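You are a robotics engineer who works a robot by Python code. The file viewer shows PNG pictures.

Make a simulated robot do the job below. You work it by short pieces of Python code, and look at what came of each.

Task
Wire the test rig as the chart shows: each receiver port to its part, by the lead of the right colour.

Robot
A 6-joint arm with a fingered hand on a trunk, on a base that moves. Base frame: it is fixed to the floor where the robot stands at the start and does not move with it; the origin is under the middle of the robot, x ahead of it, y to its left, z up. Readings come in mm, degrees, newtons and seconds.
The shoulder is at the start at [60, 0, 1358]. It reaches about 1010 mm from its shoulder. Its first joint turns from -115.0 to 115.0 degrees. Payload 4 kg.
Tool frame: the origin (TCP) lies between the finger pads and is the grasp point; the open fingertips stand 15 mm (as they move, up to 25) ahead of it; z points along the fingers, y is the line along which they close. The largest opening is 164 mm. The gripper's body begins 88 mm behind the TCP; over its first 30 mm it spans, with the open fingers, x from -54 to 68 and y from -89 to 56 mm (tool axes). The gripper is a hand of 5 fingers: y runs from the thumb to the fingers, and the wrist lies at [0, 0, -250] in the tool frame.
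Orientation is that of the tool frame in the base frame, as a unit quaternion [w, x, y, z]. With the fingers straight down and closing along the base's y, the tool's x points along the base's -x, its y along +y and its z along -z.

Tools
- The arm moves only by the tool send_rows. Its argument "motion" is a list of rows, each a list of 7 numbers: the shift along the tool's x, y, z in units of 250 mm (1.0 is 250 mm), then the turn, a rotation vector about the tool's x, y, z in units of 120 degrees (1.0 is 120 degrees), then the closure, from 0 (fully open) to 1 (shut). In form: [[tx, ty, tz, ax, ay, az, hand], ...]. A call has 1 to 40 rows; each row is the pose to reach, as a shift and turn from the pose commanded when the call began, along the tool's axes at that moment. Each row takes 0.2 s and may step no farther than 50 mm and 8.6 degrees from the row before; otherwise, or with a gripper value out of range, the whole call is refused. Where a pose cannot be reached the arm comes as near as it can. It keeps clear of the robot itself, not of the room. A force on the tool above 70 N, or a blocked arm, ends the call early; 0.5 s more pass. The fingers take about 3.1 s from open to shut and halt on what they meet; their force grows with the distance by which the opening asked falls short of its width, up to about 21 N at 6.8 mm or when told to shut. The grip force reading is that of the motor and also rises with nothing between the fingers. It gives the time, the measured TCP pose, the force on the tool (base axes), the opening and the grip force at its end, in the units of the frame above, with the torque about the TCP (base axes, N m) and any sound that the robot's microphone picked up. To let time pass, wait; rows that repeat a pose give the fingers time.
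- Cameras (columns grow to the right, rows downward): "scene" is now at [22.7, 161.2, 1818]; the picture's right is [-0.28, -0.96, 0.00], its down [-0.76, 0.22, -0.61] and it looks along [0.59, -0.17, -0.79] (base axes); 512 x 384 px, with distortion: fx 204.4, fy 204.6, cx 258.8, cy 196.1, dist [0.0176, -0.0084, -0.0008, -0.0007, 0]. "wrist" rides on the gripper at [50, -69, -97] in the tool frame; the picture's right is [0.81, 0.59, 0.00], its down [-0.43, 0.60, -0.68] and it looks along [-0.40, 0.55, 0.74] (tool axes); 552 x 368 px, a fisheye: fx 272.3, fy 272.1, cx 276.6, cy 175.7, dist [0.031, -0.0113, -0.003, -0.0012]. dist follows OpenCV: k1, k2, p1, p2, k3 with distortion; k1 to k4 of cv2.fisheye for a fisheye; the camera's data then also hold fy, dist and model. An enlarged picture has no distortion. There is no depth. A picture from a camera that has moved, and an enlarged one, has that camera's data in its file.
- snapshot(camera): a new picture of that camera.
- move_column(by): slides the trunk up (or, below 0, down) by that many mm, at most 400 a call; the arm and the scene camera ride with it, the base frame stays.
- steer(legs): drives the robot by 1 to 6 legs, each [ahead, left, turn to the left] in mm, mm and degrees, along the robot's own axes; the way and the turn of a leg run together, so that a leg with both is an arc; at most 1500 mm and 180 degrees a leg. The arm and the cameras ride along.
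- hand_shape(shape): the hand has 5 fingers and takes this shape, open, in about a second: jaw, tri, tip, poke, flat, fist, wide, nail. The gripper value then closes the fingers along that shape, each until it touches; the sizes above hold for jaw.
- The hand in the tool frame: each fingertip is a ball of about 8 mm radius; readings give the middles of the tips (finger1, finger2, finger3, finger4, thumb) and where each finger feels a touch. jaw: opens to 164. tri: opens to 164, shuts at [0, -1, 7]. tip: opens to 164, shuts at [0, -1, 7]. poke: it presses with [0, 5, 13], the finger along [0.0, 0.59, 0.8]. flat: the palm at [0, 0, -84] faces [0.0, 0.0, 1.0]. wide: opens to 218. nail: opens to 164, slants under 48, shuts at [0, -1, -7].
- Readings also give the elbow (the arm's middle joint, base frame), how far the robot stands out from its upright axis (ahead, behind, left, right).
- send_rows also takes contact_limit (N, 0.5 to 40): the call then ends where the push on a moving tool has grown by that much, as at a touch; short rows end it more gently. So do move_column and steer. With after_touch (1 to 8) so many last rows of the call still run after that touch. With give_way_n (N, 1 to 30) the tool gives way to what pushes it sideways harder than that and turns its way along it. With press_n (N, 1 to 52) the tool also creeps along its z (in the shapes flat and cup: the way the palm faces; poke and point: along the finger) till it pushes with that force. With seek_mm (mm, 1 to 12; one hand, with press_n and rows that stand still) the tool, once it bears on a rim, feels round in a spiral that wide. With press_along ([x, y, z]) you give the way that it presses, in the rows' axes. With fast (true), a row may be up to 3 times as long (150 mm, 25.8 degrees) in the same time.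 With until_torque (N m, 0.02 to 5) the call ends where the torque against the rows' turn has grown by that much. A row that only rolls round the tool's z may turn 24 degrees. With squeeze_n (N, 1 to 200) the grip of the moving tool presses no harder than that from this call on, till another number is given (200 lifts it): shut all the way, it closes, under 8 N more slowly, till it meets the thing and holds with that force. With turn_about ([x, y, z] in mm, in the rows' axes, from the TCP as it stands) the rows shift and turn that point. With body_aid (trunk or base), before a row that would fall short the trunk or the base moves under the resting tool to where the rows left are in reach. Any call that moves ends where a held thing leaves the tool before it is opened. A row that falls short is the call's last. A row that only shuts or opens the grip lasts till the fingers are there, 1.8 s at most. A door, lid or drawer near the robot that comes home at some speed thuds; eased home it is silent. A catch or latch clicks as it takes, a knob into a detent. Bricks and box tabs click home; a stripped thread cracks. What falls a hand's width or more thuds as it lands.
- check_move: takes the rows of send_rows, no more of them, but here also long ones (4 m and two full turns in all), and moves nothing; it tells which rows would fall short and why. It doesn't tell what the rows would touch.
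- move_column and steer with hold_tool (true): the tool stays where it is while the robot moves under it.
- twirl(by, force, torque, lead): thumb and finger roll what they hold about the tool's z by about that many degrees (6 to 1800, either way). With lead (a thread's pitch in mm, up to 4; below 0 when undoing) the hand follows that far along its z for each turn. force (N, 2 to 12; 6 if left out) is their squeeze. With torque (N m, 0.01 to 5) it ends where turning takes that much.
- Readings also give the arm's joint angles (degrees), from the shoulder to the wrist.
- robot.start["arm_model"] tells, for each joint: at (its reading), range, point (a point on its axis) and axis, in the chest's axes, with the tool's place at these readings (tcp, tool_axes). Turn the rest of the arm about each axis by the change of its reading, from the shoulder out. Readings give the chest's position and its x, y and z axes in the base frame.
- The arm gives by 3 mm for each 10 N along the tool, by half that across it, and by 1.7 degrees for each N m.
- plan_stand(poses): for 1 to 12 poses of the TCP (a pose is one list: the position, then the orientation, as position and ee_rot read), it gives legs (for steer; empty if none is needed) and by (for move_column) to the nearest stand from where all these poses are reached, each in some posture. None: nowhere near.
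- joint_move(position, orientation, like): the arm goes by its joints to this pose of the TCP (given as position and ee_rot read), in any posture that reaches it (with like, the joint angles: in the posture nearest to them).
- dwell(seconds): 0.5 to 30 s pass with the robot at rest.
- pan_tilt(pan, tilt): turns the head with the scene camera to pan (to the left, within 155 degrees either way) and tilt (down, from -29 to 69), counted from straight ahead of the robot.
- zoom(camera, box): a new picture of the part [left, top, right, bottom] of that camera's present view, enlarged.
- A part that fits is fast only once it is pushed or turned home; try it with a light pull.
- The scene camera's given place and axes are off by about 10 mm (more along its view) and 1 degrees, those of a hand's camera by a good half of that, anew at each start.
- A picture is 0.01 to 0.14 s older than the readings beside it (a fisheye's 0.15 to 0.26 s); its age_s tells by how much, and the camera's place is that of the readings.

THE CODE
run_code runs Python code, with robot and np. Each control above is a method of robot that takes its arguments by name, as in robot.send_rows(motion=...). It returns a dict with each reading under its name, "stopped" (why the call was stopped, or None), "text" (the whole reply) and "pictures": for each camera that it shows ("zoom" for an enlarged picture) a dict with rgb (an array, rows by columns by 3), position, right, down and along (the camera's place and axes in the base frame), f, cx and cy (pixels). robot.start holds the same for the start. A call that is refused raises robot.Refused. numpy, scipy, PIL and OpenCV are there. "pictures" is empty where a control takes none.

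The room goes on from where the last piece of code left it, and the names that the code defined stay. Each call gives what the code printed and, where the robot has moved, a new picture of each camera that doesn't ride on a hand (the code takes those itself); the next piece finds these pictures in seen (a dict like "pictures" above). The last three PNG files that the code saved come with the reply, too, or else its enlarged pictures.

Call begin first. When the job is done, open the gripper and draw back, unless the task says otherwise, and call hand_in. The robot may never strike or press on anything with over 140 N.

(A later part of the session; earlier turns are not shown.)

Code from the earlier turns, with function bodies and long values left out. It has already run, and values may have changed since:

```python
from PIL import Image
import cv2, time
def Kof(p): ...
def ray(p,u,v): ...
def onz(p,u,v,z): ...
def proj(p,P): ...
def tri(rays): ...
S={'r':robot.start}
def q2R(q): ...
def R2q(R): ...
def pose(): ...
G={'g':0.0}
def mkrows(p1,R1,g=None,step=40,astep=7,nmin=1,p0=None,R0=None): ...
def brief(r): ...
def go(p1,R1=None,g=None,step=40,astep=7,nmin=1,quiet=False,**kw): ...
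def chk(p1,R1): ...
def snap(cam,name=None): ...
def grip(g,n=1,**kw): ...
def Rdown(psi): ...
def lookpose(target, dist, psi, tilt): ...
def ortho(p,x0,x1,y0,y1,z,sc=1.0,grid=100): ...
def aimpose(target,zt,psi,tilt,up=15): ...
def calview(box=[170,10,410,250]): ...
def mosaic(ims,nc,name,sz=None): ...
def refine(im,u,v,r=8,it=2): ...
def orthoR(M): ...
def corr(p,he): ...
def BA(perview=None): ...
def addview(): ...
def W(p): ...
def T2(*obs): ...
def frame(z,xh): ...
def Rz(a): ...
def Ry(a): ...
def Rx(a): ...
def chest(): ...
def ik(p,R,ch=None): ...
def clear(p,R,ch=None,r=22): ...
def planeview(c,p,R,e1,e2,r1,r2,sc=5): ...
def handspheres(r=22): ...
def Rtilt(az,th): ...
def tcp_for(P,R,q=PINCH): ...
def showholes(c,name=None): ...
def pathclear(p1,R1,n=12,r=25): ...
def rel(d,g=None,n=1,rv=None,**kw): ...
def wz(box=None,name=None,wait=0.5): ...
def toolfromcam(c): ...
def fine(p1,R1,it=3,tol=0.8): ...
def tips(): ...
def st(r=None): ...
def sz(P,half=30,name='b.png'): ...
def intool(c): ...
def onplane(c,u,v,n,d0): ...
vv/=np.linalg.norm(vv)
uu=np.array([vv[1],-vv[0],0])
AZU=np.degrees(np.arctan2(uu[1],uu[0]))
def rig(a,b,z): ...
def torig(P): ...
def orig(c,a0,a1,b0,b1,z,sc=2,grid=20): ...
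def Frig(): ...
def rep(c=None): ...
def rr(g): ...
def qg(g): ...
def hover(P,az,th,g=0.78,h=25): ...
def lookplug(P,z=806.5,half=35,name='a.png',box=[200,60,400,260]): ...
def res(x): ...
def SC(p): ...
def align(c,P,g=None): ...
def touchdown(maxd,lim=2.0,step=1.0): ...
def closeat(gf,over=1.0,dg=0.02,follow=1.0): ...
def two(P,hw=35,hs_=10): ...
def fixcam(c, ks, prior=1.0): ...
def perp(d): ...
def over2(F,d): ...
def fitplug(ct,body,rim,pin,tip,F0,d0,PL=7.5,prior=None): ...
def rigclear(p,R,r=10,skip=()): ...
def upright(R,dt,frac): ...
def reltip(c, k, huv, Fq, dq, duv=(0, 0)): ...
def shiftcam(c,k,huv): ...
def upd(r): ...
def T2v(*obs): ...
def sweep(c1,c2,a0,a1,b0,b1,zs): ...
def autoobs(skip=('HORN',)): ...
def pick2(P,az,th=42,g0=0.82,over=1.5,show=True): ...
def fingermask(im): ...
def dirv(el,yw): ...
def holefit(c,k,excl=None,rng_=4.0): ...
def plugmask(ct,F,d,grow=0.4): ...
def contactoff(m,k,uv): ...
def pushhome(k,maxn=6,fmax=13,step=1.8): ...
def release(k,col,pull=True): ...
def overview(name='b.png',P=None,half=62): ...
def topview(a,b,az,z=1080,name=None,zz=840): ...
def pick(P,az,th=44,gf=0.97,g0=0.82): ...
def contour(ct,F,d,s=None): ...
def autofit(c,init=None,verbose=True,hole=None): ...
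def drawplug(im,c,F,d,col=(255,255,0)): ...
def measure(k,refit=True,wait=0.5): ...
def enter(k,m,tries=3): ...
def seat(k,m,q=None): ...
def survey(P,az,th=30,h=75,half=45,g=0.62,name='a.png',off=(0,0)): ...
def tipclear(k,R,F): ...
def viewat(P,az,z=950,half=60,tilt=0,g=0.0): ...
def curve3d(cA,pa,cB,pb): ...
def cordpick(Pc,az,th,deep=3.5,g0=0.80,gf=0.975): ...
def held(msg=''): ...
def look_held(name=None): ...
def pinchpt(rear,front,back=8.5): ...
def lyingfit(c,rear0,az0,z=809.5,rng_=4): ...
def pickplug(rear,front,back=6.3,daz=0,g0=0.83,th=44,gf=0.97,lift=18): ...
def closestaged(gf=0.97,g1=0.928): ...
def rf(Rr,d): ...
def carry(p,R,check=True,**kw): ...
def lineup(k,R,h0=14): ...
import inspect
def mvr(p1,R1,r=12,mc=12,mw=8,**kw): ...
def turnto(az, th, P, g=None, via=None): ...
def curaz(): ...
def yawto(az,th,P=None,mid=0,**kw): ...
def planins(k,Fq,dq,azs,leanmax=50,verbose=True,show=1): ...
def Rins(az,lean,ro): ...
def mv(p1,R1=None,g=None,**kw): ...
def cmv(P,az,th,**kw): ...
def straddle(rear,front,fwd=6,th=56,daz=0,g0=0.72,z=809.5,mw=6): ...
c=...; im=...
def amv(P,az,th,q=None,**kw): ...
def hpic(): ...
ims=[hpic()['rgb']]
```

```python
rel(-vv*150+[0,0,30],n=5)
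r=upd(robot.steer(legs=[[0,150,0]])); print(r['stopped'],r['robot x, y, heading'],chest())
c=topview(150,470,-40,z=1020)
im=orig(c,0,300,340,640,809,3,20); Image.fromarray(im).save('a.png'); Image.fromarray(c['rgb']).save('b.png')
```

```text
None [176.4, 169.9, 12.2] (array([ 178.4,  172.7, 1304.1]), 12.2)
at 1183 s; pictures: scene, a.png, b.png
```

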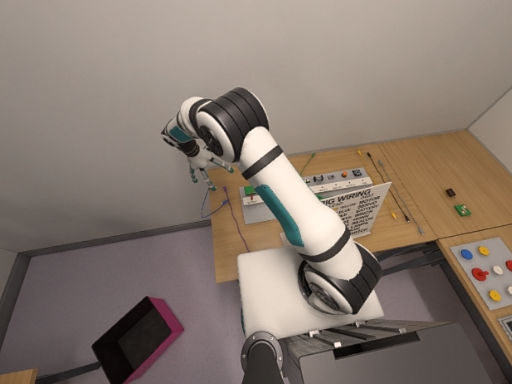

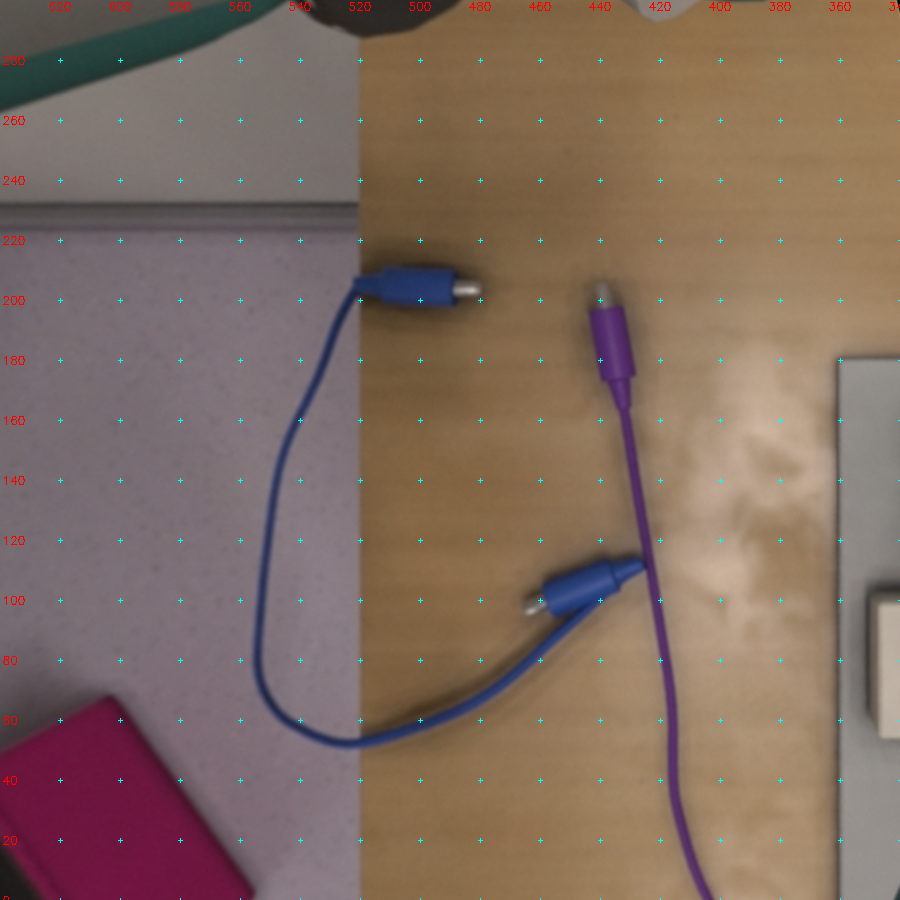

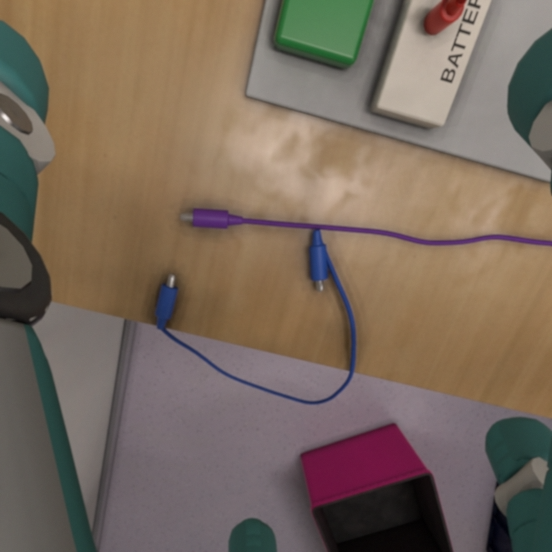

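```python
ims=[]
for sh in ('tip','nail'):
    upd(robot.hand_shape(shape=sh)); print(sh,S['r']['fingertips'])
    for g in (0.7,0.82,0.92,1.0):
        grip(g,2); upd(robot.dwell(seconds=0.5)); print(' ',g,S['r']['finger_gap'],S['r']['finger_force'],S['r']['fingertips'])
        if g in (0.82,1.0): ims.append(wz([170,40,430,300],wait=0)['rgb'])
mosaic(ims,2,'a.png')
```

```text
tip [[110.9, -36.0, -9.1], [53.4, 73.3, 6.0], [-53.1, 73.5, 5.5], [-111.5, -36.2, -10.0], [-0.3, -90.3, 7.4]]
  0.7 49.6 0.0 [[112.7, -37.4, -11.2], [18.7, 26.1, 5.9], [-18.7, 25.7, 6.2], [-113.1, -36.6, -11.4], [0.3, -32.0, 5.5]]
  0.82 28.8 0.0 [[112.4, -36.1, -10.1], [13.9, 18.8, 7.5], [-12.6, 17.8, 7.2], [-111.8, -34.8, -10.5], [-0.1, -22.0, 5.8]]
  0.92 13.2 0.0 [[112.1, -37.0, -9.9], [8.3, 11.4, 6.0], [-7.9, 10.5, 5.8], [-110.6, -35.2, -7.9], [0.1, -13.8, 5.4]]
  1.0 0.0 20.7 [[97.9, -31.1, 1.9], [6.1, 4.8, 9.8], [-6.2, 5.2, 10.2], [-96.8, -32.2, 2.3], [0.8, -4.0, 6.5]]
nail [[111.7, -36.2, -10.1], [51.0, 69.4, 8.0], [-51.1, 69.6, 8.1], [-109.4, -35.5, -7.0], [-0.2, -85.8, 9.3]]
  0.7 49.3 0.1 [[110.0, -35.9, -8.5], [19.2, 25.6, -7.4], [-18.9, 26.4, -6.8], [-111.2, -36.2, -9.1], [-0.3, -32.3, -7.4]]
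  0.82 30.6 0.1 [[112.0, -36.2, -10.1], [14.3, 19.1, -8.2], [-14.6, 18.8, -7.6], [-111.8, -35.7, -9.9], [-0.6, -23.4, -7.2]]
  0.92 12.9 0.0 [[112.4, -37.4, -10.4], [8.6, 12.0, -7.7], [-8.8, 12.0, -8.0], [-110.5, -35.5, -8.2], [0.0, -14.5, -7.5]]
  1.0 0.0 21.5 [[98.7, -32.9, 1.1], [6.2, 5.3, -7.8], [-5.3, 3.5, -7.3], [-94.4, -31.0, 2.5], [0.4, -4.0, -7.9]]
at 1207 s; pictures: scene, a.png
```

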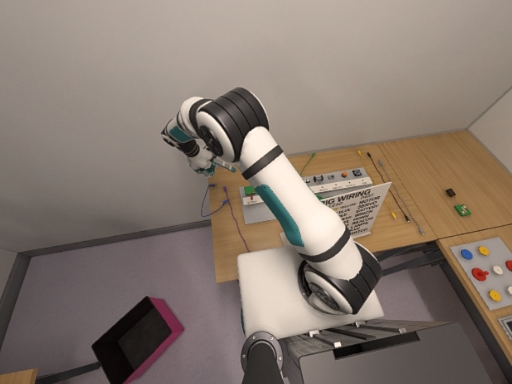

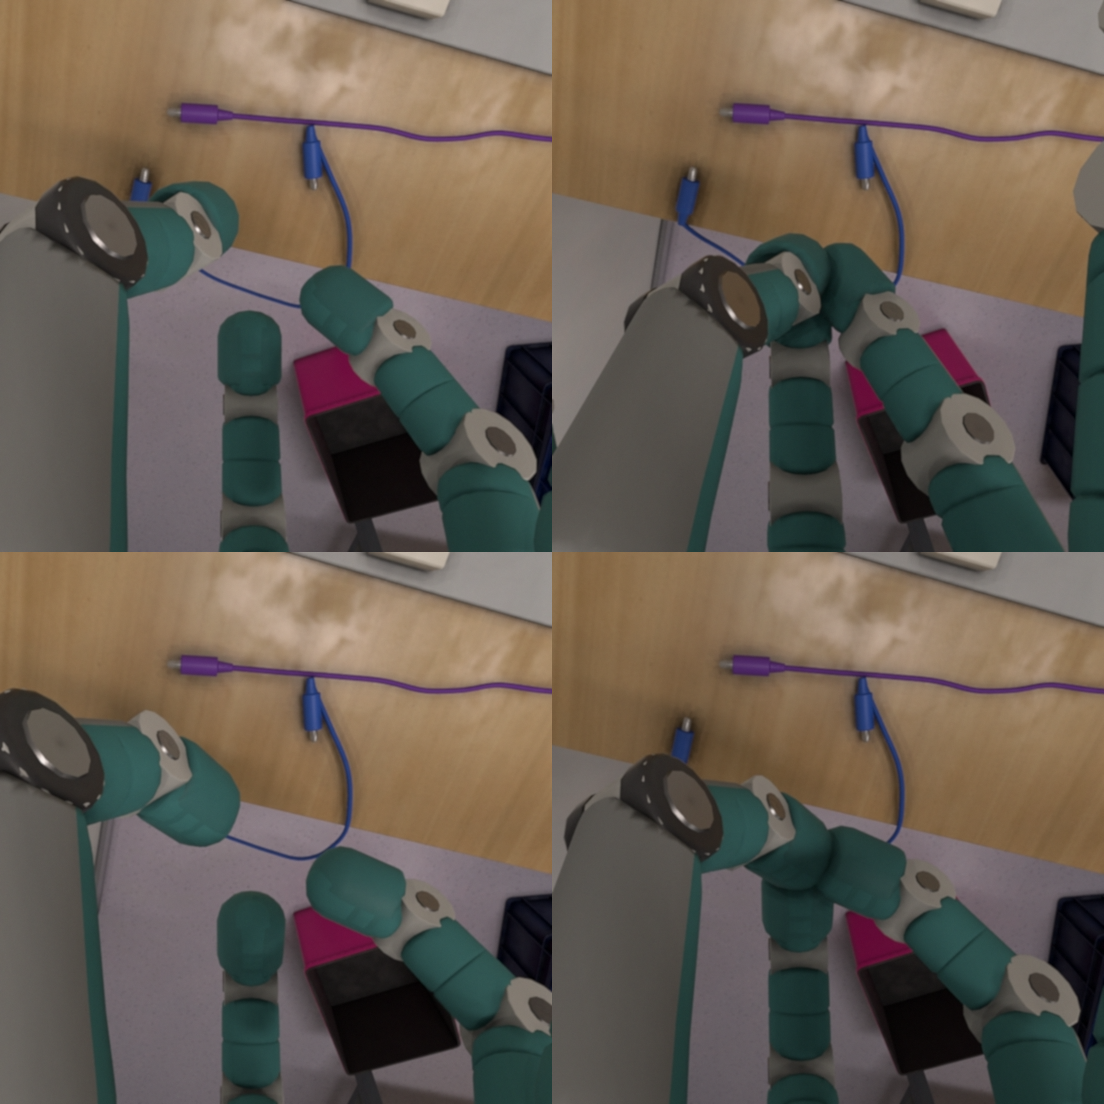

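```python
upd(robot.hand_shape(shape='tip')); G['g']=0.0
grip(0.72,6)
P=rig(204.3,501,809.5)
yawto(180,0,rig(204,480,960))
R=Rtilt(AZU+180,0); qv=np.array([0,-1.5,7.]); print(clear(P-R@qv,R,r=30))
mv(P+[0,0,25]-R@qv,R)
c=wz([200,60,400,260]); im=orig(c,170,240,466,536,809.5,552/70,10); p,R_=toolfromcam(c); print(torig(p+R_@qv),torig(pose()[0]+pose()[1]@qv))
mosaic([c['rgb'],im[:552,:552]],2,'a.png')
```

```text
{'q': array([-29.,  82.,  52.,   0.,  46.,  28.]), 'm': 34.8, 'chart': 169.0, 'wall': 89.0, 'table': 1.5}
[204.81 501.83 834.43] [203.16 501.47 834.2 ]
at 1219 s; pictures: scene, a.png
```

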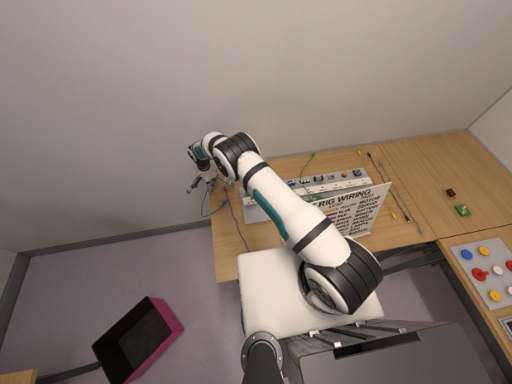

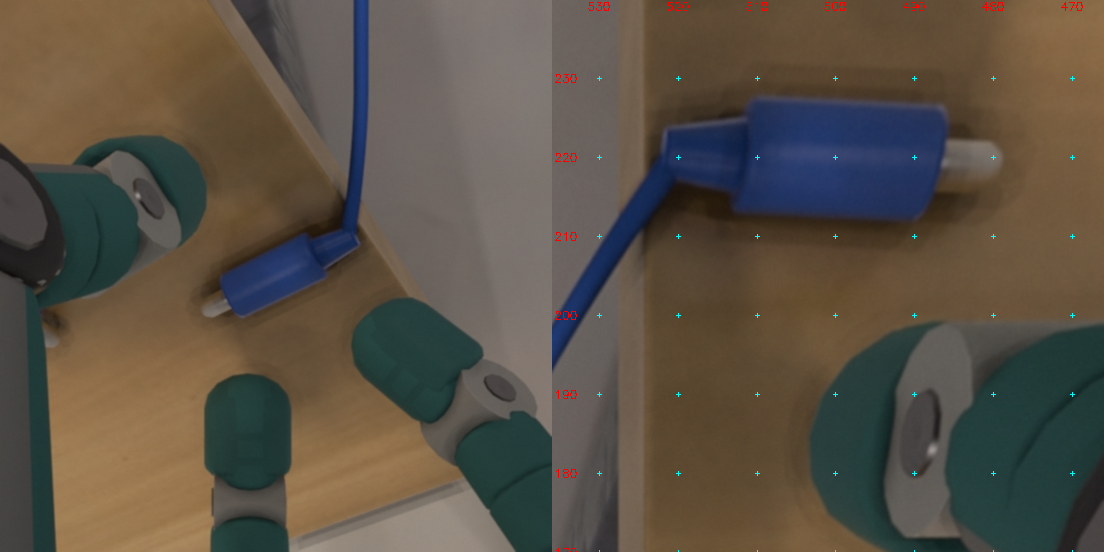

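```python
rel(uu*15.3+vv*-2.5+[0,0,-12],n=3)
c0=wz([200,60,400,260]); p,R_=toolfromcam(c0); mid=p+R_@qv; print(torig(mid))
Rr,d,sc=lyingfit(c0,rig(220.5,512,809.5),AZU-92,z=808); print(rf(Rr,d),sc); e=Rr+12*d-mid; e[2]=0; print(e)
assert np.linalg.norm(e)<6
rel(e); s=touchdown(18,2.0); print(s,tips()[:,2],S['r'].get('touch')); rel([0,0,0.5])
c1=wz([200,60,400,260],wait=0)
G['g']=1.0; upd(robot.send_rows(motion=[[0,0,0,0,0,0,1.0]]*3,squeeze_n=12)); held('shut'); print(S['r']['fingertips'],S['r'].get('touch'),Frig())
c2=wz([200,60,400,260]); mosaic([c0['rgb'],c1['rgb'],c2['rgb']],3,'a.png')
```

```text
[219.23 497.71 822.68]
(array([221.21, 509.78]), array([220.15, 485.8 ])) 36.44251848657794
[1.4 0.4 0. ]
stopped in row 17: the force on the tool changed by as much as was asked; the commanded pose now lies on the row's line, as far along as the tool got [826.01 807.06 808.06 825.47 807.89] None
shut gap 6.5 ff 11.9 f2 [6.4 8.8 6.9] f3 [-5.7  9.1  5.2]
[[102.5, -33.3, -1.7], [6.4, 8.8, 6.9], [-5.7, 9.1, 5.2], [-104.2, -33.7, -4.0], [0.1, -12.2, 7.1]] [None, [5.0, 4.7, 8.7], [-4.3, 5.8, 8.1], None, [0.3, -7.3, 8.8]] [-1.26 -0.12  3.6 ]
at 1229 s; pictures: scene, a.png
```

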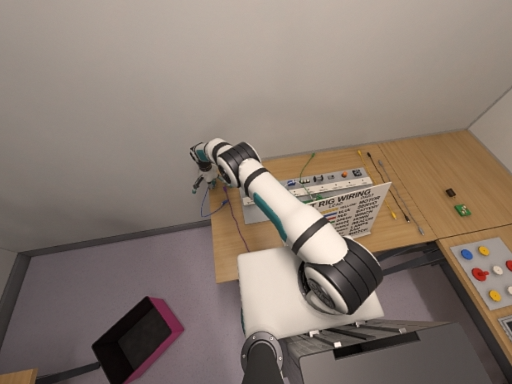

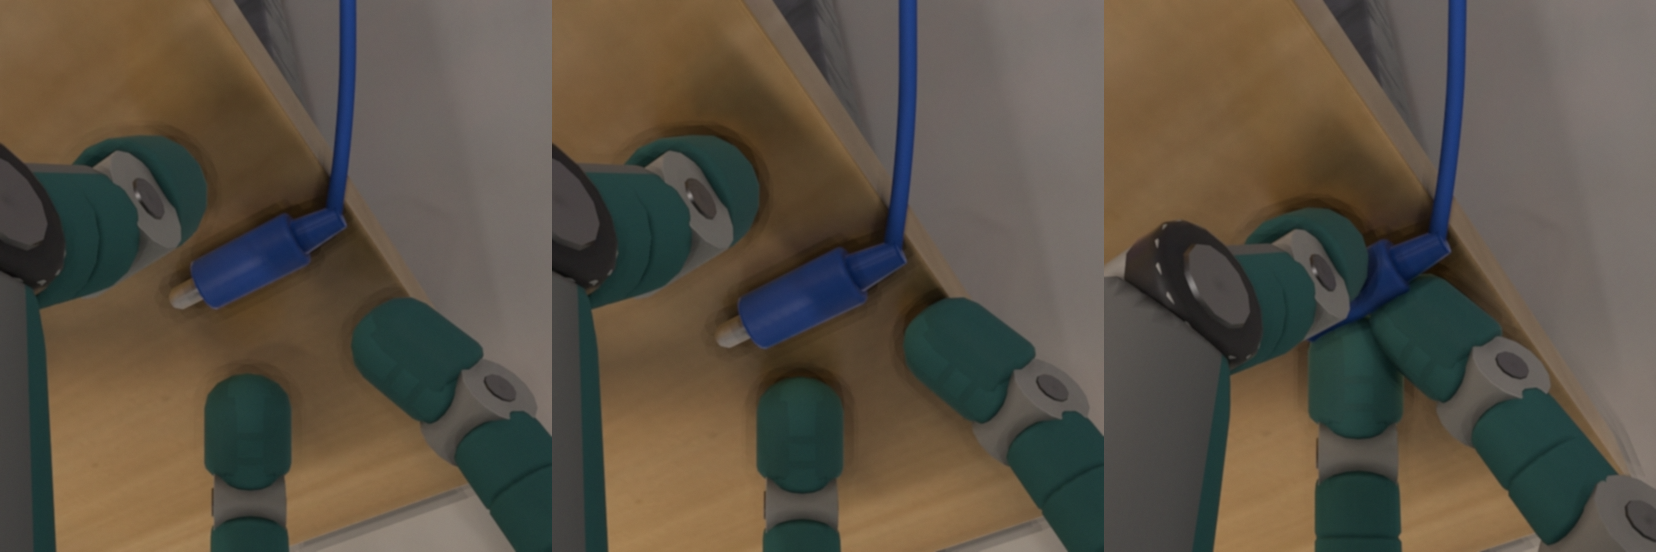

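```python
QV=np.array([0,-1.5,8.5])
def vmv(P,az,th=0,ty=0,q=None,**kw):
    R=Rtilt(AZU+az,th)@Ry(ty); kw.setdefault('step',30); kw.setdefault('astep',7); return mv(np.array(P)-R@(QV if q is None else q),R,**kw)
r=rel([0,0,10],n=2,squeeze_n=6)
r=rel(-vv*45+uu*-10+[0,0,25],n=3); held(); print(S['r'].get('touch'))
vmv(rig(190,430,870),235); 
vmv(rig(165,400,870),290); 
vmv(rig(146,365,860),345); held(); print(S['r'].get('touch'),S['r']['joint angles'])
c=wz([200,60,400,260]); im=orig(c,110,190,310,390,827,552/80,10); p,R_=toolfromcam(c); print(torig(p+R_@QV),torig(pose()[0]+pose()[1]@QV))
mosaic([c['rgb'],im[:552,:552]],2,'a.png')
```

```text
gap 7.5 ff 5.1 f2 [7.4 8.4 7.3] f3 [-7.   9.2  5.7]
[None, [5.0, 4.3, 8.7], [-3.7, 5.7, 8.9], None, [0.1, -7.6, 9.7]]
 gap 7.6 ff 5.2 f2 [7.4 8.4 7.3] f3 [-7.   9.2  5.7]
[None, [5.1, 5.4, 9.0], [-4.0, 5.6, 8.2], None, [0.5, -8.0, 9.8]] [-19.8, 59.6, 0.0, 89.8, 1.0, 30.4, -146.8]
[147.74 366.1  860.02] [148.45 364.11 860.39]
at 1237 s; pictures: scene, a.png
```

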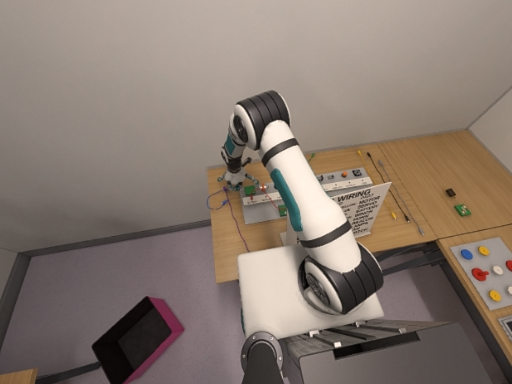

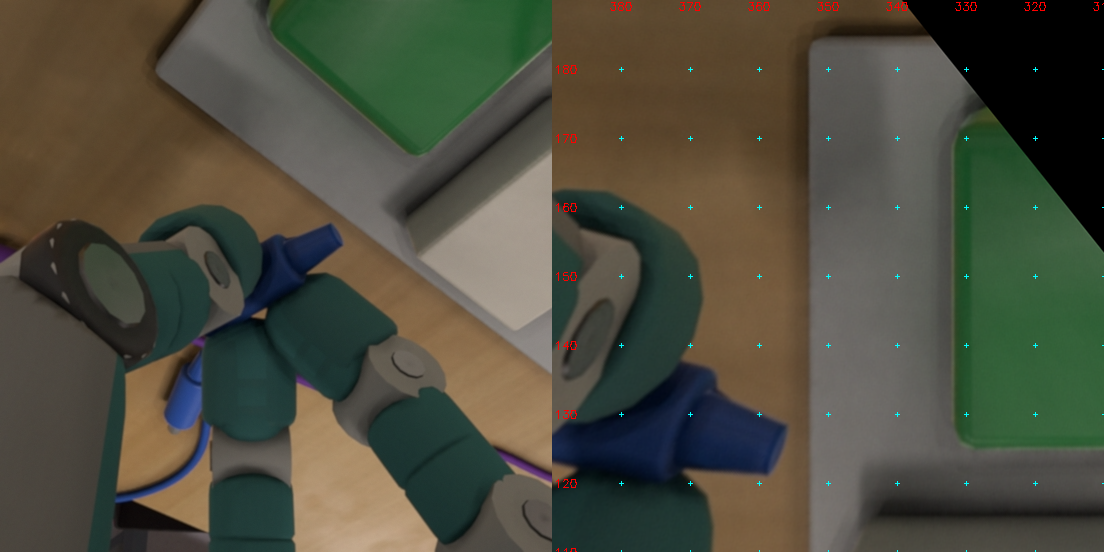

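```python
vmv(rig(148,348,842),357)
c=wz([220,80,380,240]); p,R_=toolfromcam(c); mid=torig(p+R_@QV); print(mid)
rel(vv*(347-mid[1])+[0,0,835-mid[2]],n=2,squeeze_n=4); ims=[c['rgb']]
for i in range(3):
    r=rel([0,0,-5.5],n=4,contact_limit=7); c=wz([220,80,380,240]); ims.append(c['rgb']); print(r['stopped'],torig(pose()[0]+pose()[1]@QV),Frig(),S['r'].get('touch')); held()
mosaic(ims,2,'a.png')
```

```text
[147.19 348.8  840.48]
None [145.35 346.47 830.51] [-0.01  0.41  0.1 ] [None, [3.9, 5.2, 8.5], None, None, [0.1, -7.7, 9.7]]
 gap 7.3 ff 3.9 f2 [7.4 8.4 7.3] f3 [-7.   9.2  5.7]
None [146.52 346.2  827.21] [-0.01  2.67  2.9 ] [None, [4.6, 5.8, 8.1], None, None, [0.6, -6.6, 10.1]]
 gap 6.6 ff 4.1 f2 [6.  9.5 7.6] f3 [-7.   9.2  5.7]
stopped in row 4: the force on the tool changed by as much as was asked; the commanded pose now lies on the row's line, as far along as the tool got [146.03 347.55 824.72] [0.08 2.14 3.6 ] [None, [5.0, 5.3, 7.8], None, None, [2.1, -5.7, 7.9]]
 gap 6.6 ff 3.6 f2 [6.  9.5 7.6] f3 [-6.7  6.3  4.8]
at 1246 s; pictures: scene, a.png
```

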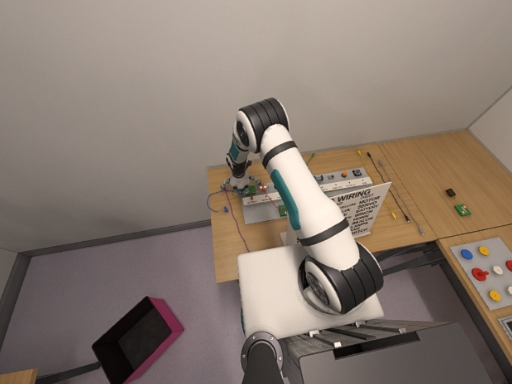

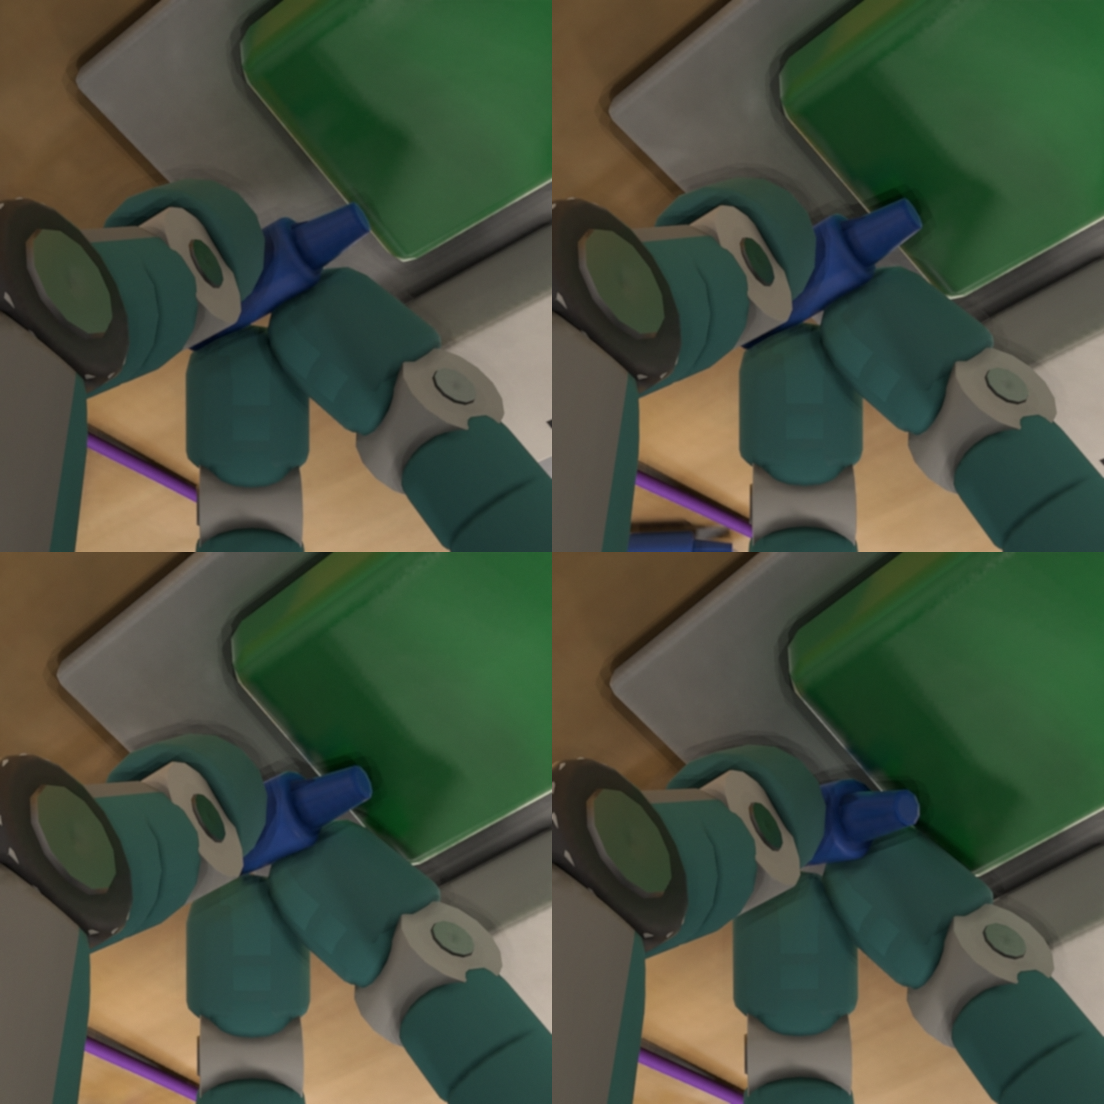

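```python
r=rel([0,0,-3.5],n=3,contact_limit=4); c0=wz([220,80,380,240]); print(r['stopped'],torig(pose()[0]+pose()[1]@QV),Frig(),S['r'].get('touch'))
rel(vv*8+[0,0,6],n=2); rel([0,0,10],n=2); c1=wz([220,80,380,240]); held(); print(S['r'].get('touch'))
upd(robot.send_rows(motion=[[0,0,0,0,0,0,1.0]]*5,squeeze_n=14)); c2=wz([220,80,380,240]); held(); print(S['r'].get('touch'))
upd(robot.dwell(seconds=3)); c3=wz([220,80,380,240],wait=0); held(); print(S['r'].get('touch'))
mosaic([c0['rgb'],c1['rgb'],c2['rgb'],c3['rgb']],2,'a.png'); overview(P=rig(140,400,820),half=32)
```

```text
stopped in row 3: the force on the tool changed by as much as was asked; the commanded pose now lies on the row's line, as far along as the tool got [146.09 347.94 824.71] [0.75 1.06 3.3 ] [None, [4.3, 5.1, 8.4], None, None, [2.9, -5.7, 9.5]]
 gap 0.0 ff 4.3 f2 [ 5.9  3.4 10. ] f3 [-6.7  4.1 10.1]
None
 gap 0.0 ff 13.6 f2 [ 4.5  3.6 10.2] f3 [-6.9  4.1  9.4]
None
 gap 0.0 ff 13.9 f2 [5.8 3.5 9.5] f3 [-5.2  3.1 10.1]
None
at 1260 s; pictures: scene, a.png, b.png
```

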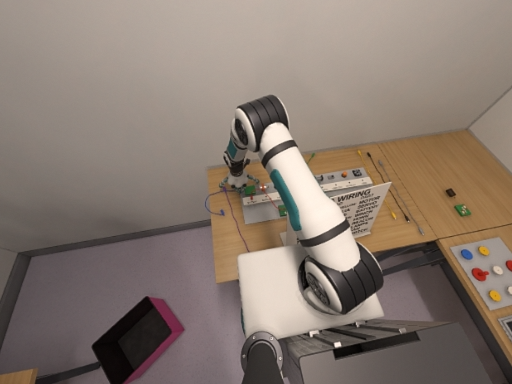

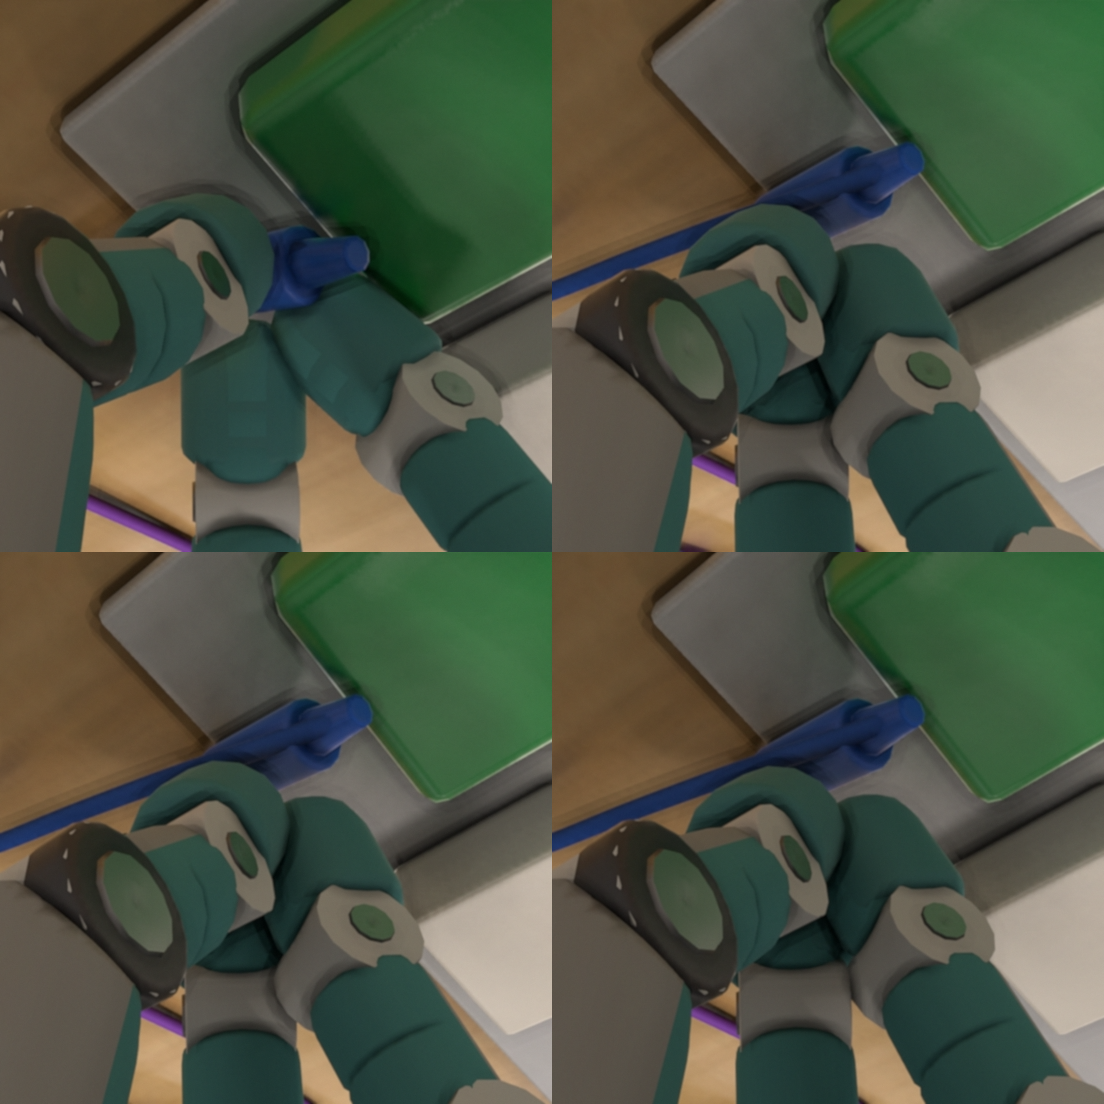

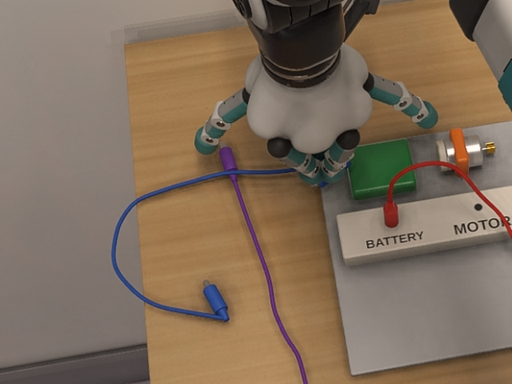

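```python
upd(robot.send_rows(motion=[[0,0,0,0,0,0,0.6]]*2,squeeze_n=200)); G['g']=0.6
rel([0,0,35],n=2); c1=wz([200,20,400,220])
vmv(rig(150,385,930),300); c2=wz([170,0,430,260])
vmv(rig(140,400,930),250); c3=wz([170,0,430,260])
mosaic([c1['rgb'],c2['rgb'],c3['rgb']],3,'a.png')
im=orig(c3,40,220,300,540,809,4,20); Image.fromarray(im).save('b.png')
```

```text
at 1272 s; pictures: scene, a.png, b.png
```

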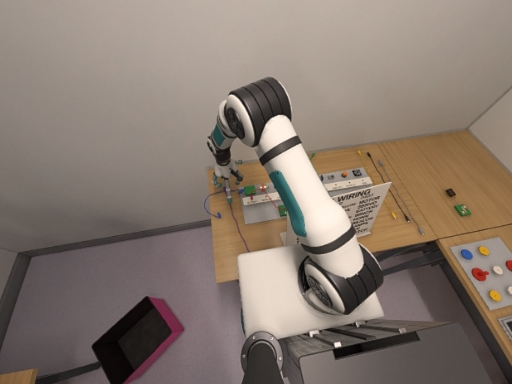

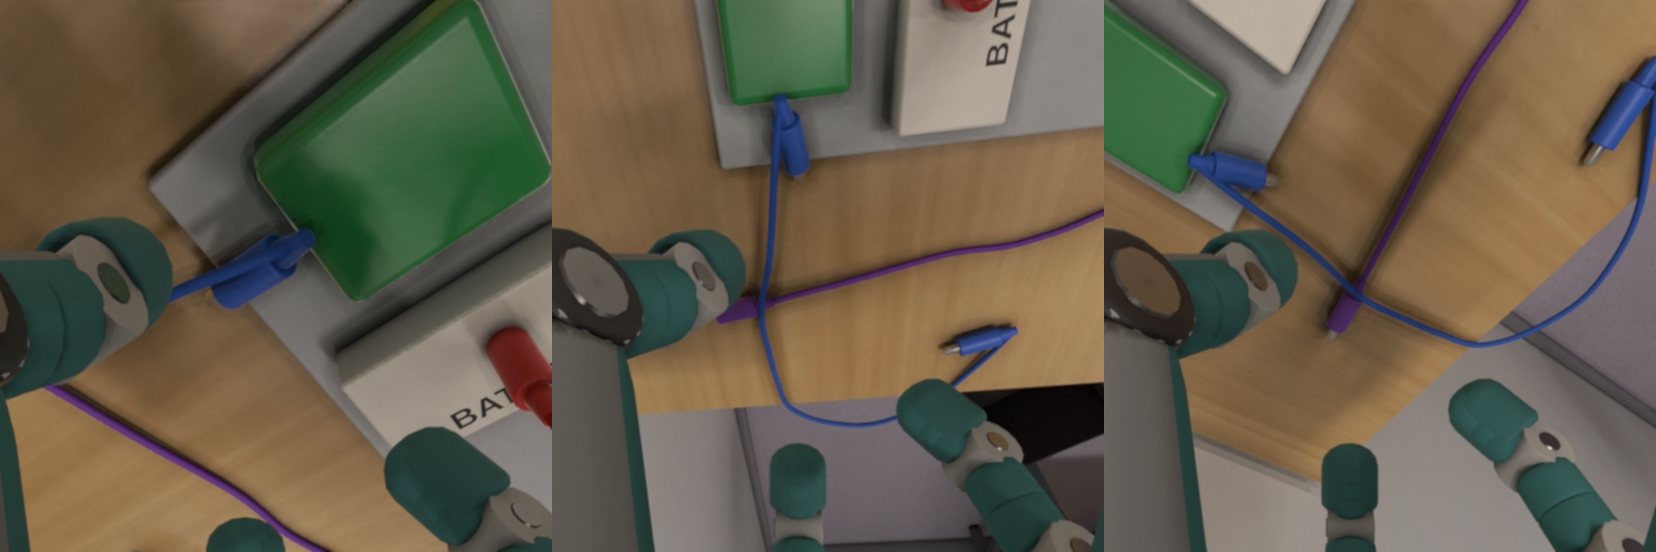

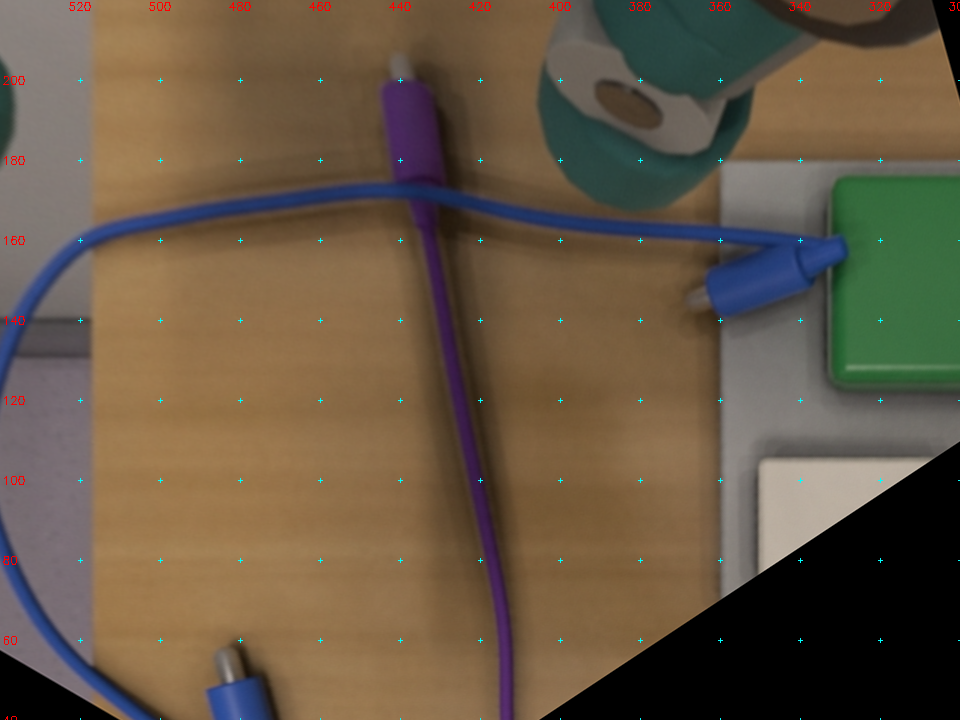

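```python
print('neck',T2v((c1,308,241),(c2,781-552,99),(c3,1192-1104,160)))
print('pin',T2v((c2,797-552,181),(c3,1278-1104,182)))
print('front',T2v((c1,222,296),(c2,796-552,171),(c3,1266-1104,179)))
k2=[(779-552,110),(776-552,150),(774-552,190),(771-552,230),(766-552,270),(763-552,310),(768-552,350),(778-552,390)]
k3=[(1200-1104,168),(1240-1104,198),(1290-1104,238),(1330-1104,272),(1355-1104,293),(1400-1104,316),(1450-1104,337),(1480-1104,344)]
print(curve3d(c3,k3,c2,k2).round(1))
```

```text
neck (array([149.43, 331.01, 830.23]), array([0.6, 0.4, 0.9]))
pin (array([144.84, 368.89, 806.87]), array([0.2, 0.2]))
front (array([144.41, 362.19, 814.89]), array([0.7, 0.9, 0.6]))
[[151.  335.9 829.2   0.1]
 [154.3 356.1 825.7   0.1]
 [159.1 385.2 822.8   0.1]
 [165.  412.8 818.7   0. ]
 [168.4 431.6 817.1   0.1]
 [169.4 465.6 810.1   0.2]
 [167.3 505.8 802.    0.1]
 [171.5 546.9 766.4   5. ]]
at 1272 s; pictures: none, as the robot has not moved
```

```python
def cordgrab(Pc,az,ty=0,th=0,g0=0.8,deep=1.0,sq=14,above=22):
    q=np.array([0,-0.8,7.]); Pc=np.array(Pc,float); grip(g0,3)
    vmv(Pc+[0,0,60],az,th,ty,q); vmv(Pc+[0,0,above],az,th,ty,q)
    c=wz([200,60,400,260]); p,R_=toolfromcam(c); p=(p+pose()[0])/2; d=Pc-[0,0,deep]-(p+R_@q); rel([d[0],d[1],0]); r=rel([0,0,d[2]],n=6,contact_limit=3); print(r['stopped'])
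    c1=wz([220,80,380,240]); im=c1['rgb'].copy(); cv2.circle(im,tuple(proj(c1,Pc).astype(int).tolist()),5,(255,255,0),1); print(torig(tips()).round(0),Frig())
    return im
def shut(sq,n=3):
    G['g']=1.0; upd(robot.send_rows(motion=[[0,0,0,0,0,0,1.0]]*n,squeeze_n=sq)); held('shut'); print(S['r'].get('touch'),Frig())
vmv(rig(160,400,920),300); 
R=Rtilt(AZU-12,0)@Ry(7); print(torig(rig(162,398,821)+R@np.array([112,-36,-17])),torig(rig(162,398,821)+R@np.array([-112,-36,-17])))
im=cordgrab(rig(161.8,398,821),-12,ty=7); Image.fromarray(im).save('a.png')
```

```text
[174.53 283.81 851.52] [220.76 501.28 824.22]
None
[[171. 283. 849.]
 [136. 386. 822.]
 [143. 414. 817.]
 [218. 498. 821.]
 [182. 391. 819.]] [-0.44  0.31  0.1 ]
at 1285 s; pictures: scene, a.png
```

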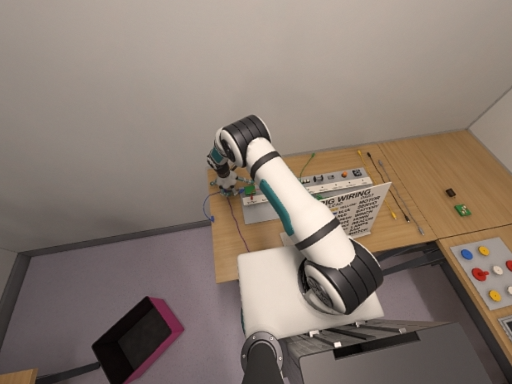

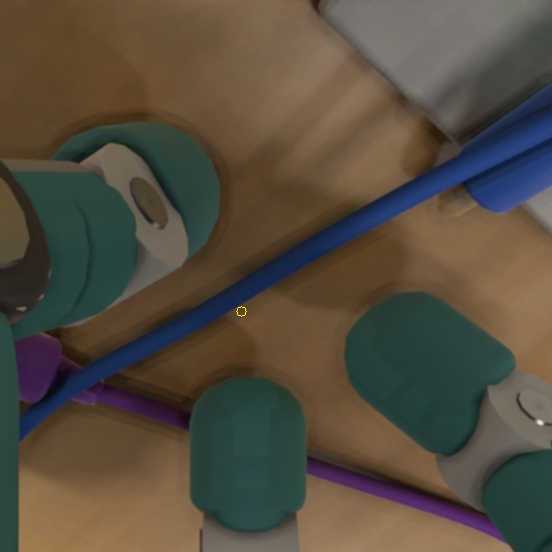

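```python
rel(uu*2.0+[0,0,-1.5],n=2); shut(12)
c1=wz([200,40,420,260]); rel([0,0,65]+uu*25,n=5); held(); print(S['r'].get('touch'))
c2=wz([180,0,480,300]); mosaic([c1['rgb'],c2['rgb']],2,'a.png'); overview(P=rig(150,400,850),half=32)
```

```text
>> heard: thud, thud
shut gap 0.0 ff 11.5 f2 [6.9 4.7 7.7] f3 [-4.9  4.7 10.7]
None [ 0.29 -0.07 -1.1 ]
 gap 0.0 ff 11.8 f2 [6.9 4.7 7.7] f3 [-4.9  4.7 10.7]
None
at 1293 s; pictures: scene, a.png, b.png
```

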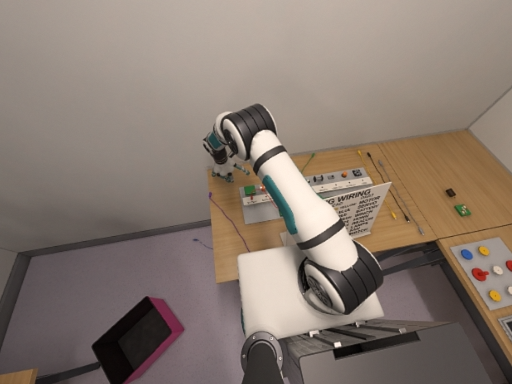

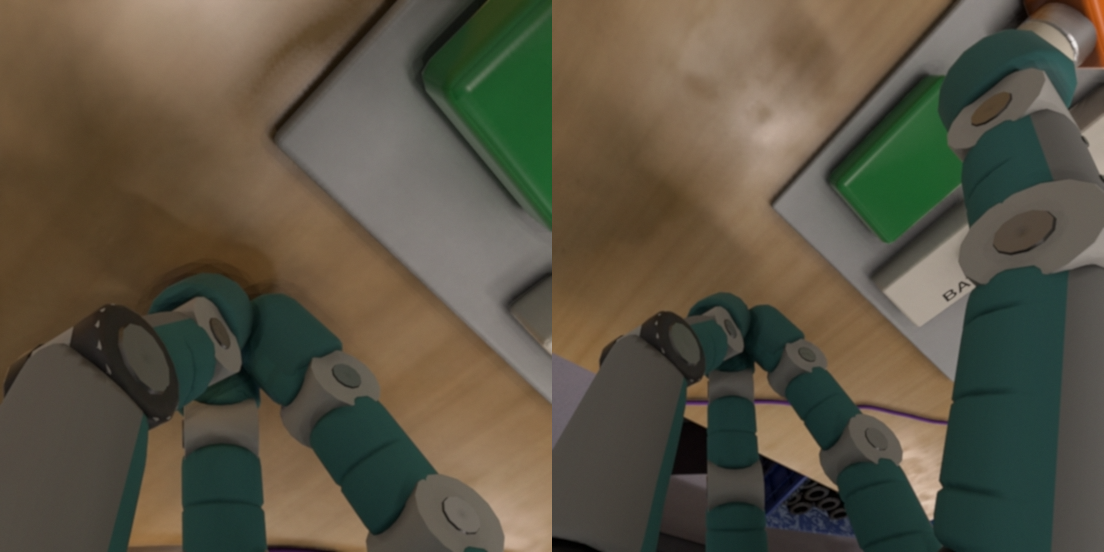

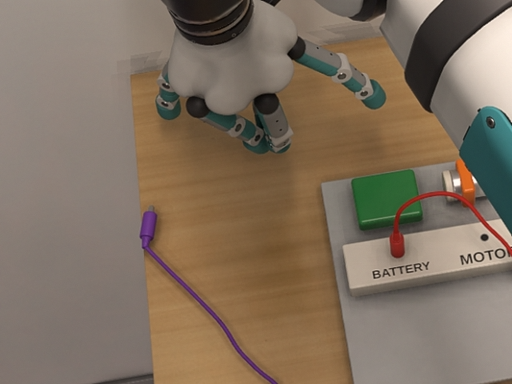

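```python
upd(robot.send_rows(motion=[[0,0,0,0,0,0,0.6]]*2,squeeze_n=200)); G['g']=0.6
vmv(rig(170,450,960),300); vmv(rig(140,470,960),240); vmv(rig(135,490,930),180)
c=wz([170,0,430,260]); im=orig(c,40,200,420,580,809,552/160,20); mosaic([c['rgb'],im[:552,:552]],2,'a.png')
z=robot.zoom(camera='scene',box=[160,200,260,290])['pictures']['zoom']; Image.fromarray(z['rgb']).save('b.png'); zb=z
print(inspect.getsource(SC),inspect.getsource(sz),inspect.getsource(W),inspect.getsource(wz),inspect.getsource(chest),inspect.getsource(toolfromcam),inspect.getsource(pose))
```

```text
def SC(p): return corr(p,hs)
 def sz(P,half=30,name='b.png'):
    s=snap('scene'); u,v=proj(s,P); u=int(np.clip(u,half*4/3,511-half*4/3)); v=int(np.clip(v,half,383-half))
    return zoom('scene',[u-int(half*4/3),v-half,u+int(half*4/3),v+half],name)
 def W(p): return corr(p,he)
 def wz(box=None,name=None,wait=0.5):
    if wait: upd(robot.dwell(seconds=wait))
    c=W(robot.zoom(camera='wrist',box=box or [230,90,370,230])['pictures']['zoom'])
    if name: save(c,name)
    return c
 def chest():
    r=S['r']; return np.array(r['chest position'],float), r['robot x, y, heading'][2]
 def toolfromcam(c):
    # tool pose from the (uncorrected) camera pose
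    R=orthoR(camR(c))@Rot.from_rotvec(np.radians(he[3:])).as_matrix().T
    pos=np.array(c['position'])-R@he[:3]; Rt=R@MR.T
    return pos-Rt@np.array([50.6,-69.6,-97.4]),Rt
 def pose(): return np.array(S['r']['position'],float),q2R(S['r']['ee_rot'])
at 1301 s; pictures: scene, a.png, b.png
```

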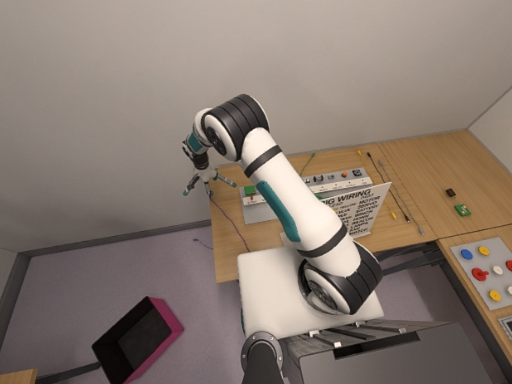

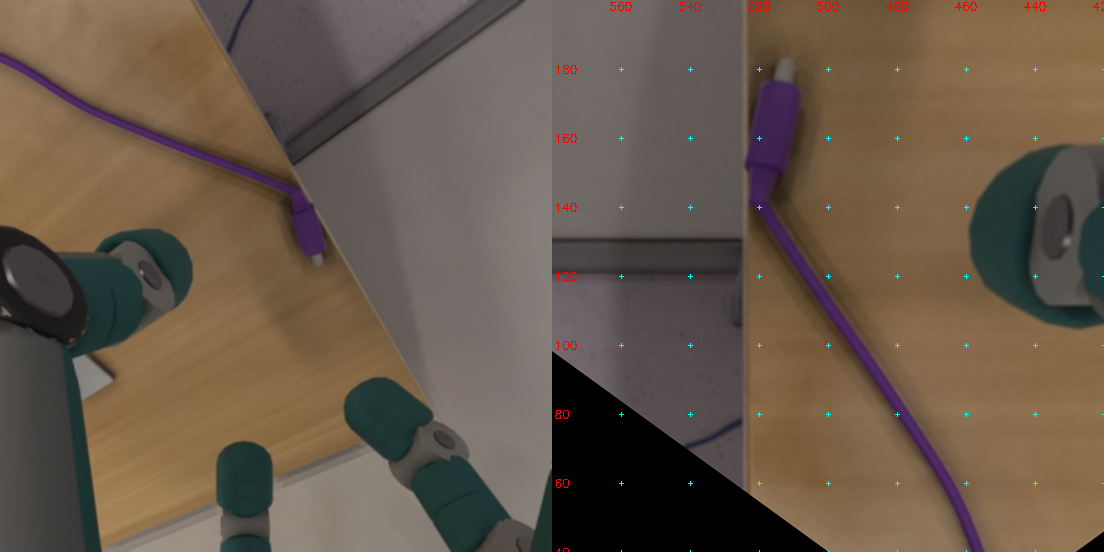

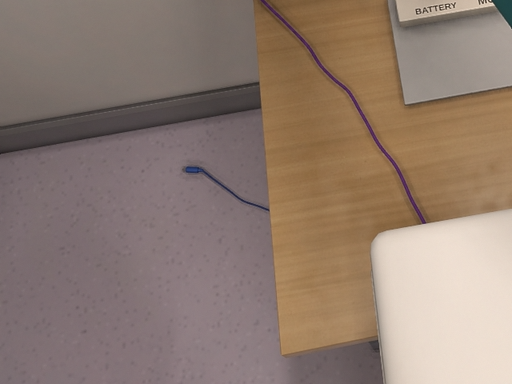

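```python
def bodygrab(rear,front,side=-1,fwd=12,z=809.5,g0=0.72,off=0,ty=0,sq=14,doshut=True,daz=0):
    # side=-1: tail toward tool -x ; +1: tail toward +x
    P,az=pinchpt(rear,front,-fwd); P[2]=z; haz=az+90*(-side)+daz; q=np.array([0,-1.5-off,7.]); R=Rtilt(AZU+haz,0)@Ry(ty)
    print('hand az',haz,clear(P-R@q,R,r=30),'outer',torig(P+R@np.array([[112,-35,-17],[-112,-35,-17]]).T.T.T.T[0]).round(0),torig(P+R@np.array([-112,-35,-17])).round(0))
    grip(g0,3); vmv(P+[0,0,60],haz,0,ty,q); vmv(P+[0,0,16],haz,0,ty,q)
    c0=wz([200,60,400,260]); p,R_=toolfromcam(c0); mid=p+R_@q
    Rr,d,sc=lyingfit(c0,rig(rear[0],rear[1],z),AZU+az,z=z-1.5); e=Rr+fwd*d-mid; e[2]=0; print('fit',rf(Rr,d),round(sc),'err',e)
    im0=drawplug(c0['rgb'].copy(),c0,Rr+24*d,d)
    if sc<22 or np.linalg.norm(e)>8: Image.fromarray(im0).save('a.png'); raise RuntimeError('check the picture')
    rel(e+[0,0,-8],n=2); s=touchdown(14,2.0); print(bool(s),tips()[:,2].round(0),S['r'].get('touch'))
    c1=wz([220,80,380,240],wait=0); Image.fromarray(c1['rgb']).save('a.png')
    if doshut:
        rel([0,0,0.5]); shut(sq); c2=wz([220,80,380,240]); mosaic([im0,c1['rgb'],c2['rgb']],3,'a.png')
    else: mosaic([im0,c1['rgb']],2,'a.png')
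vmv(rig(150,500,920),130); vmv(rig(160,510,900),85)
bodygrab((152,518.3),(176,513.7),side=-1,fwd=13,off=6,g0=0.68,doshut=False)
```

```text
hand az 79.14989537020283 {'q': array([-31.,  76.,  64.,   0.,  40., 132.]), 'm': 40.4, 'chart': 191.0, 'wall': 105.0, 'table': 1.5} outer [281. 529. 826.] [ 61. 571. 826.]
fit (array([151.97, 517.16]), array([175.38, 511.88])) 34 err [ 3.48 -1.33  0.  ]
True [822. 809. 809. 828. 809.] [None, [20.9, 26.0, 15.9], [-17.7, 28.3, 16.2], None, None]
at 1312 s; pictures: scene, a.png
```

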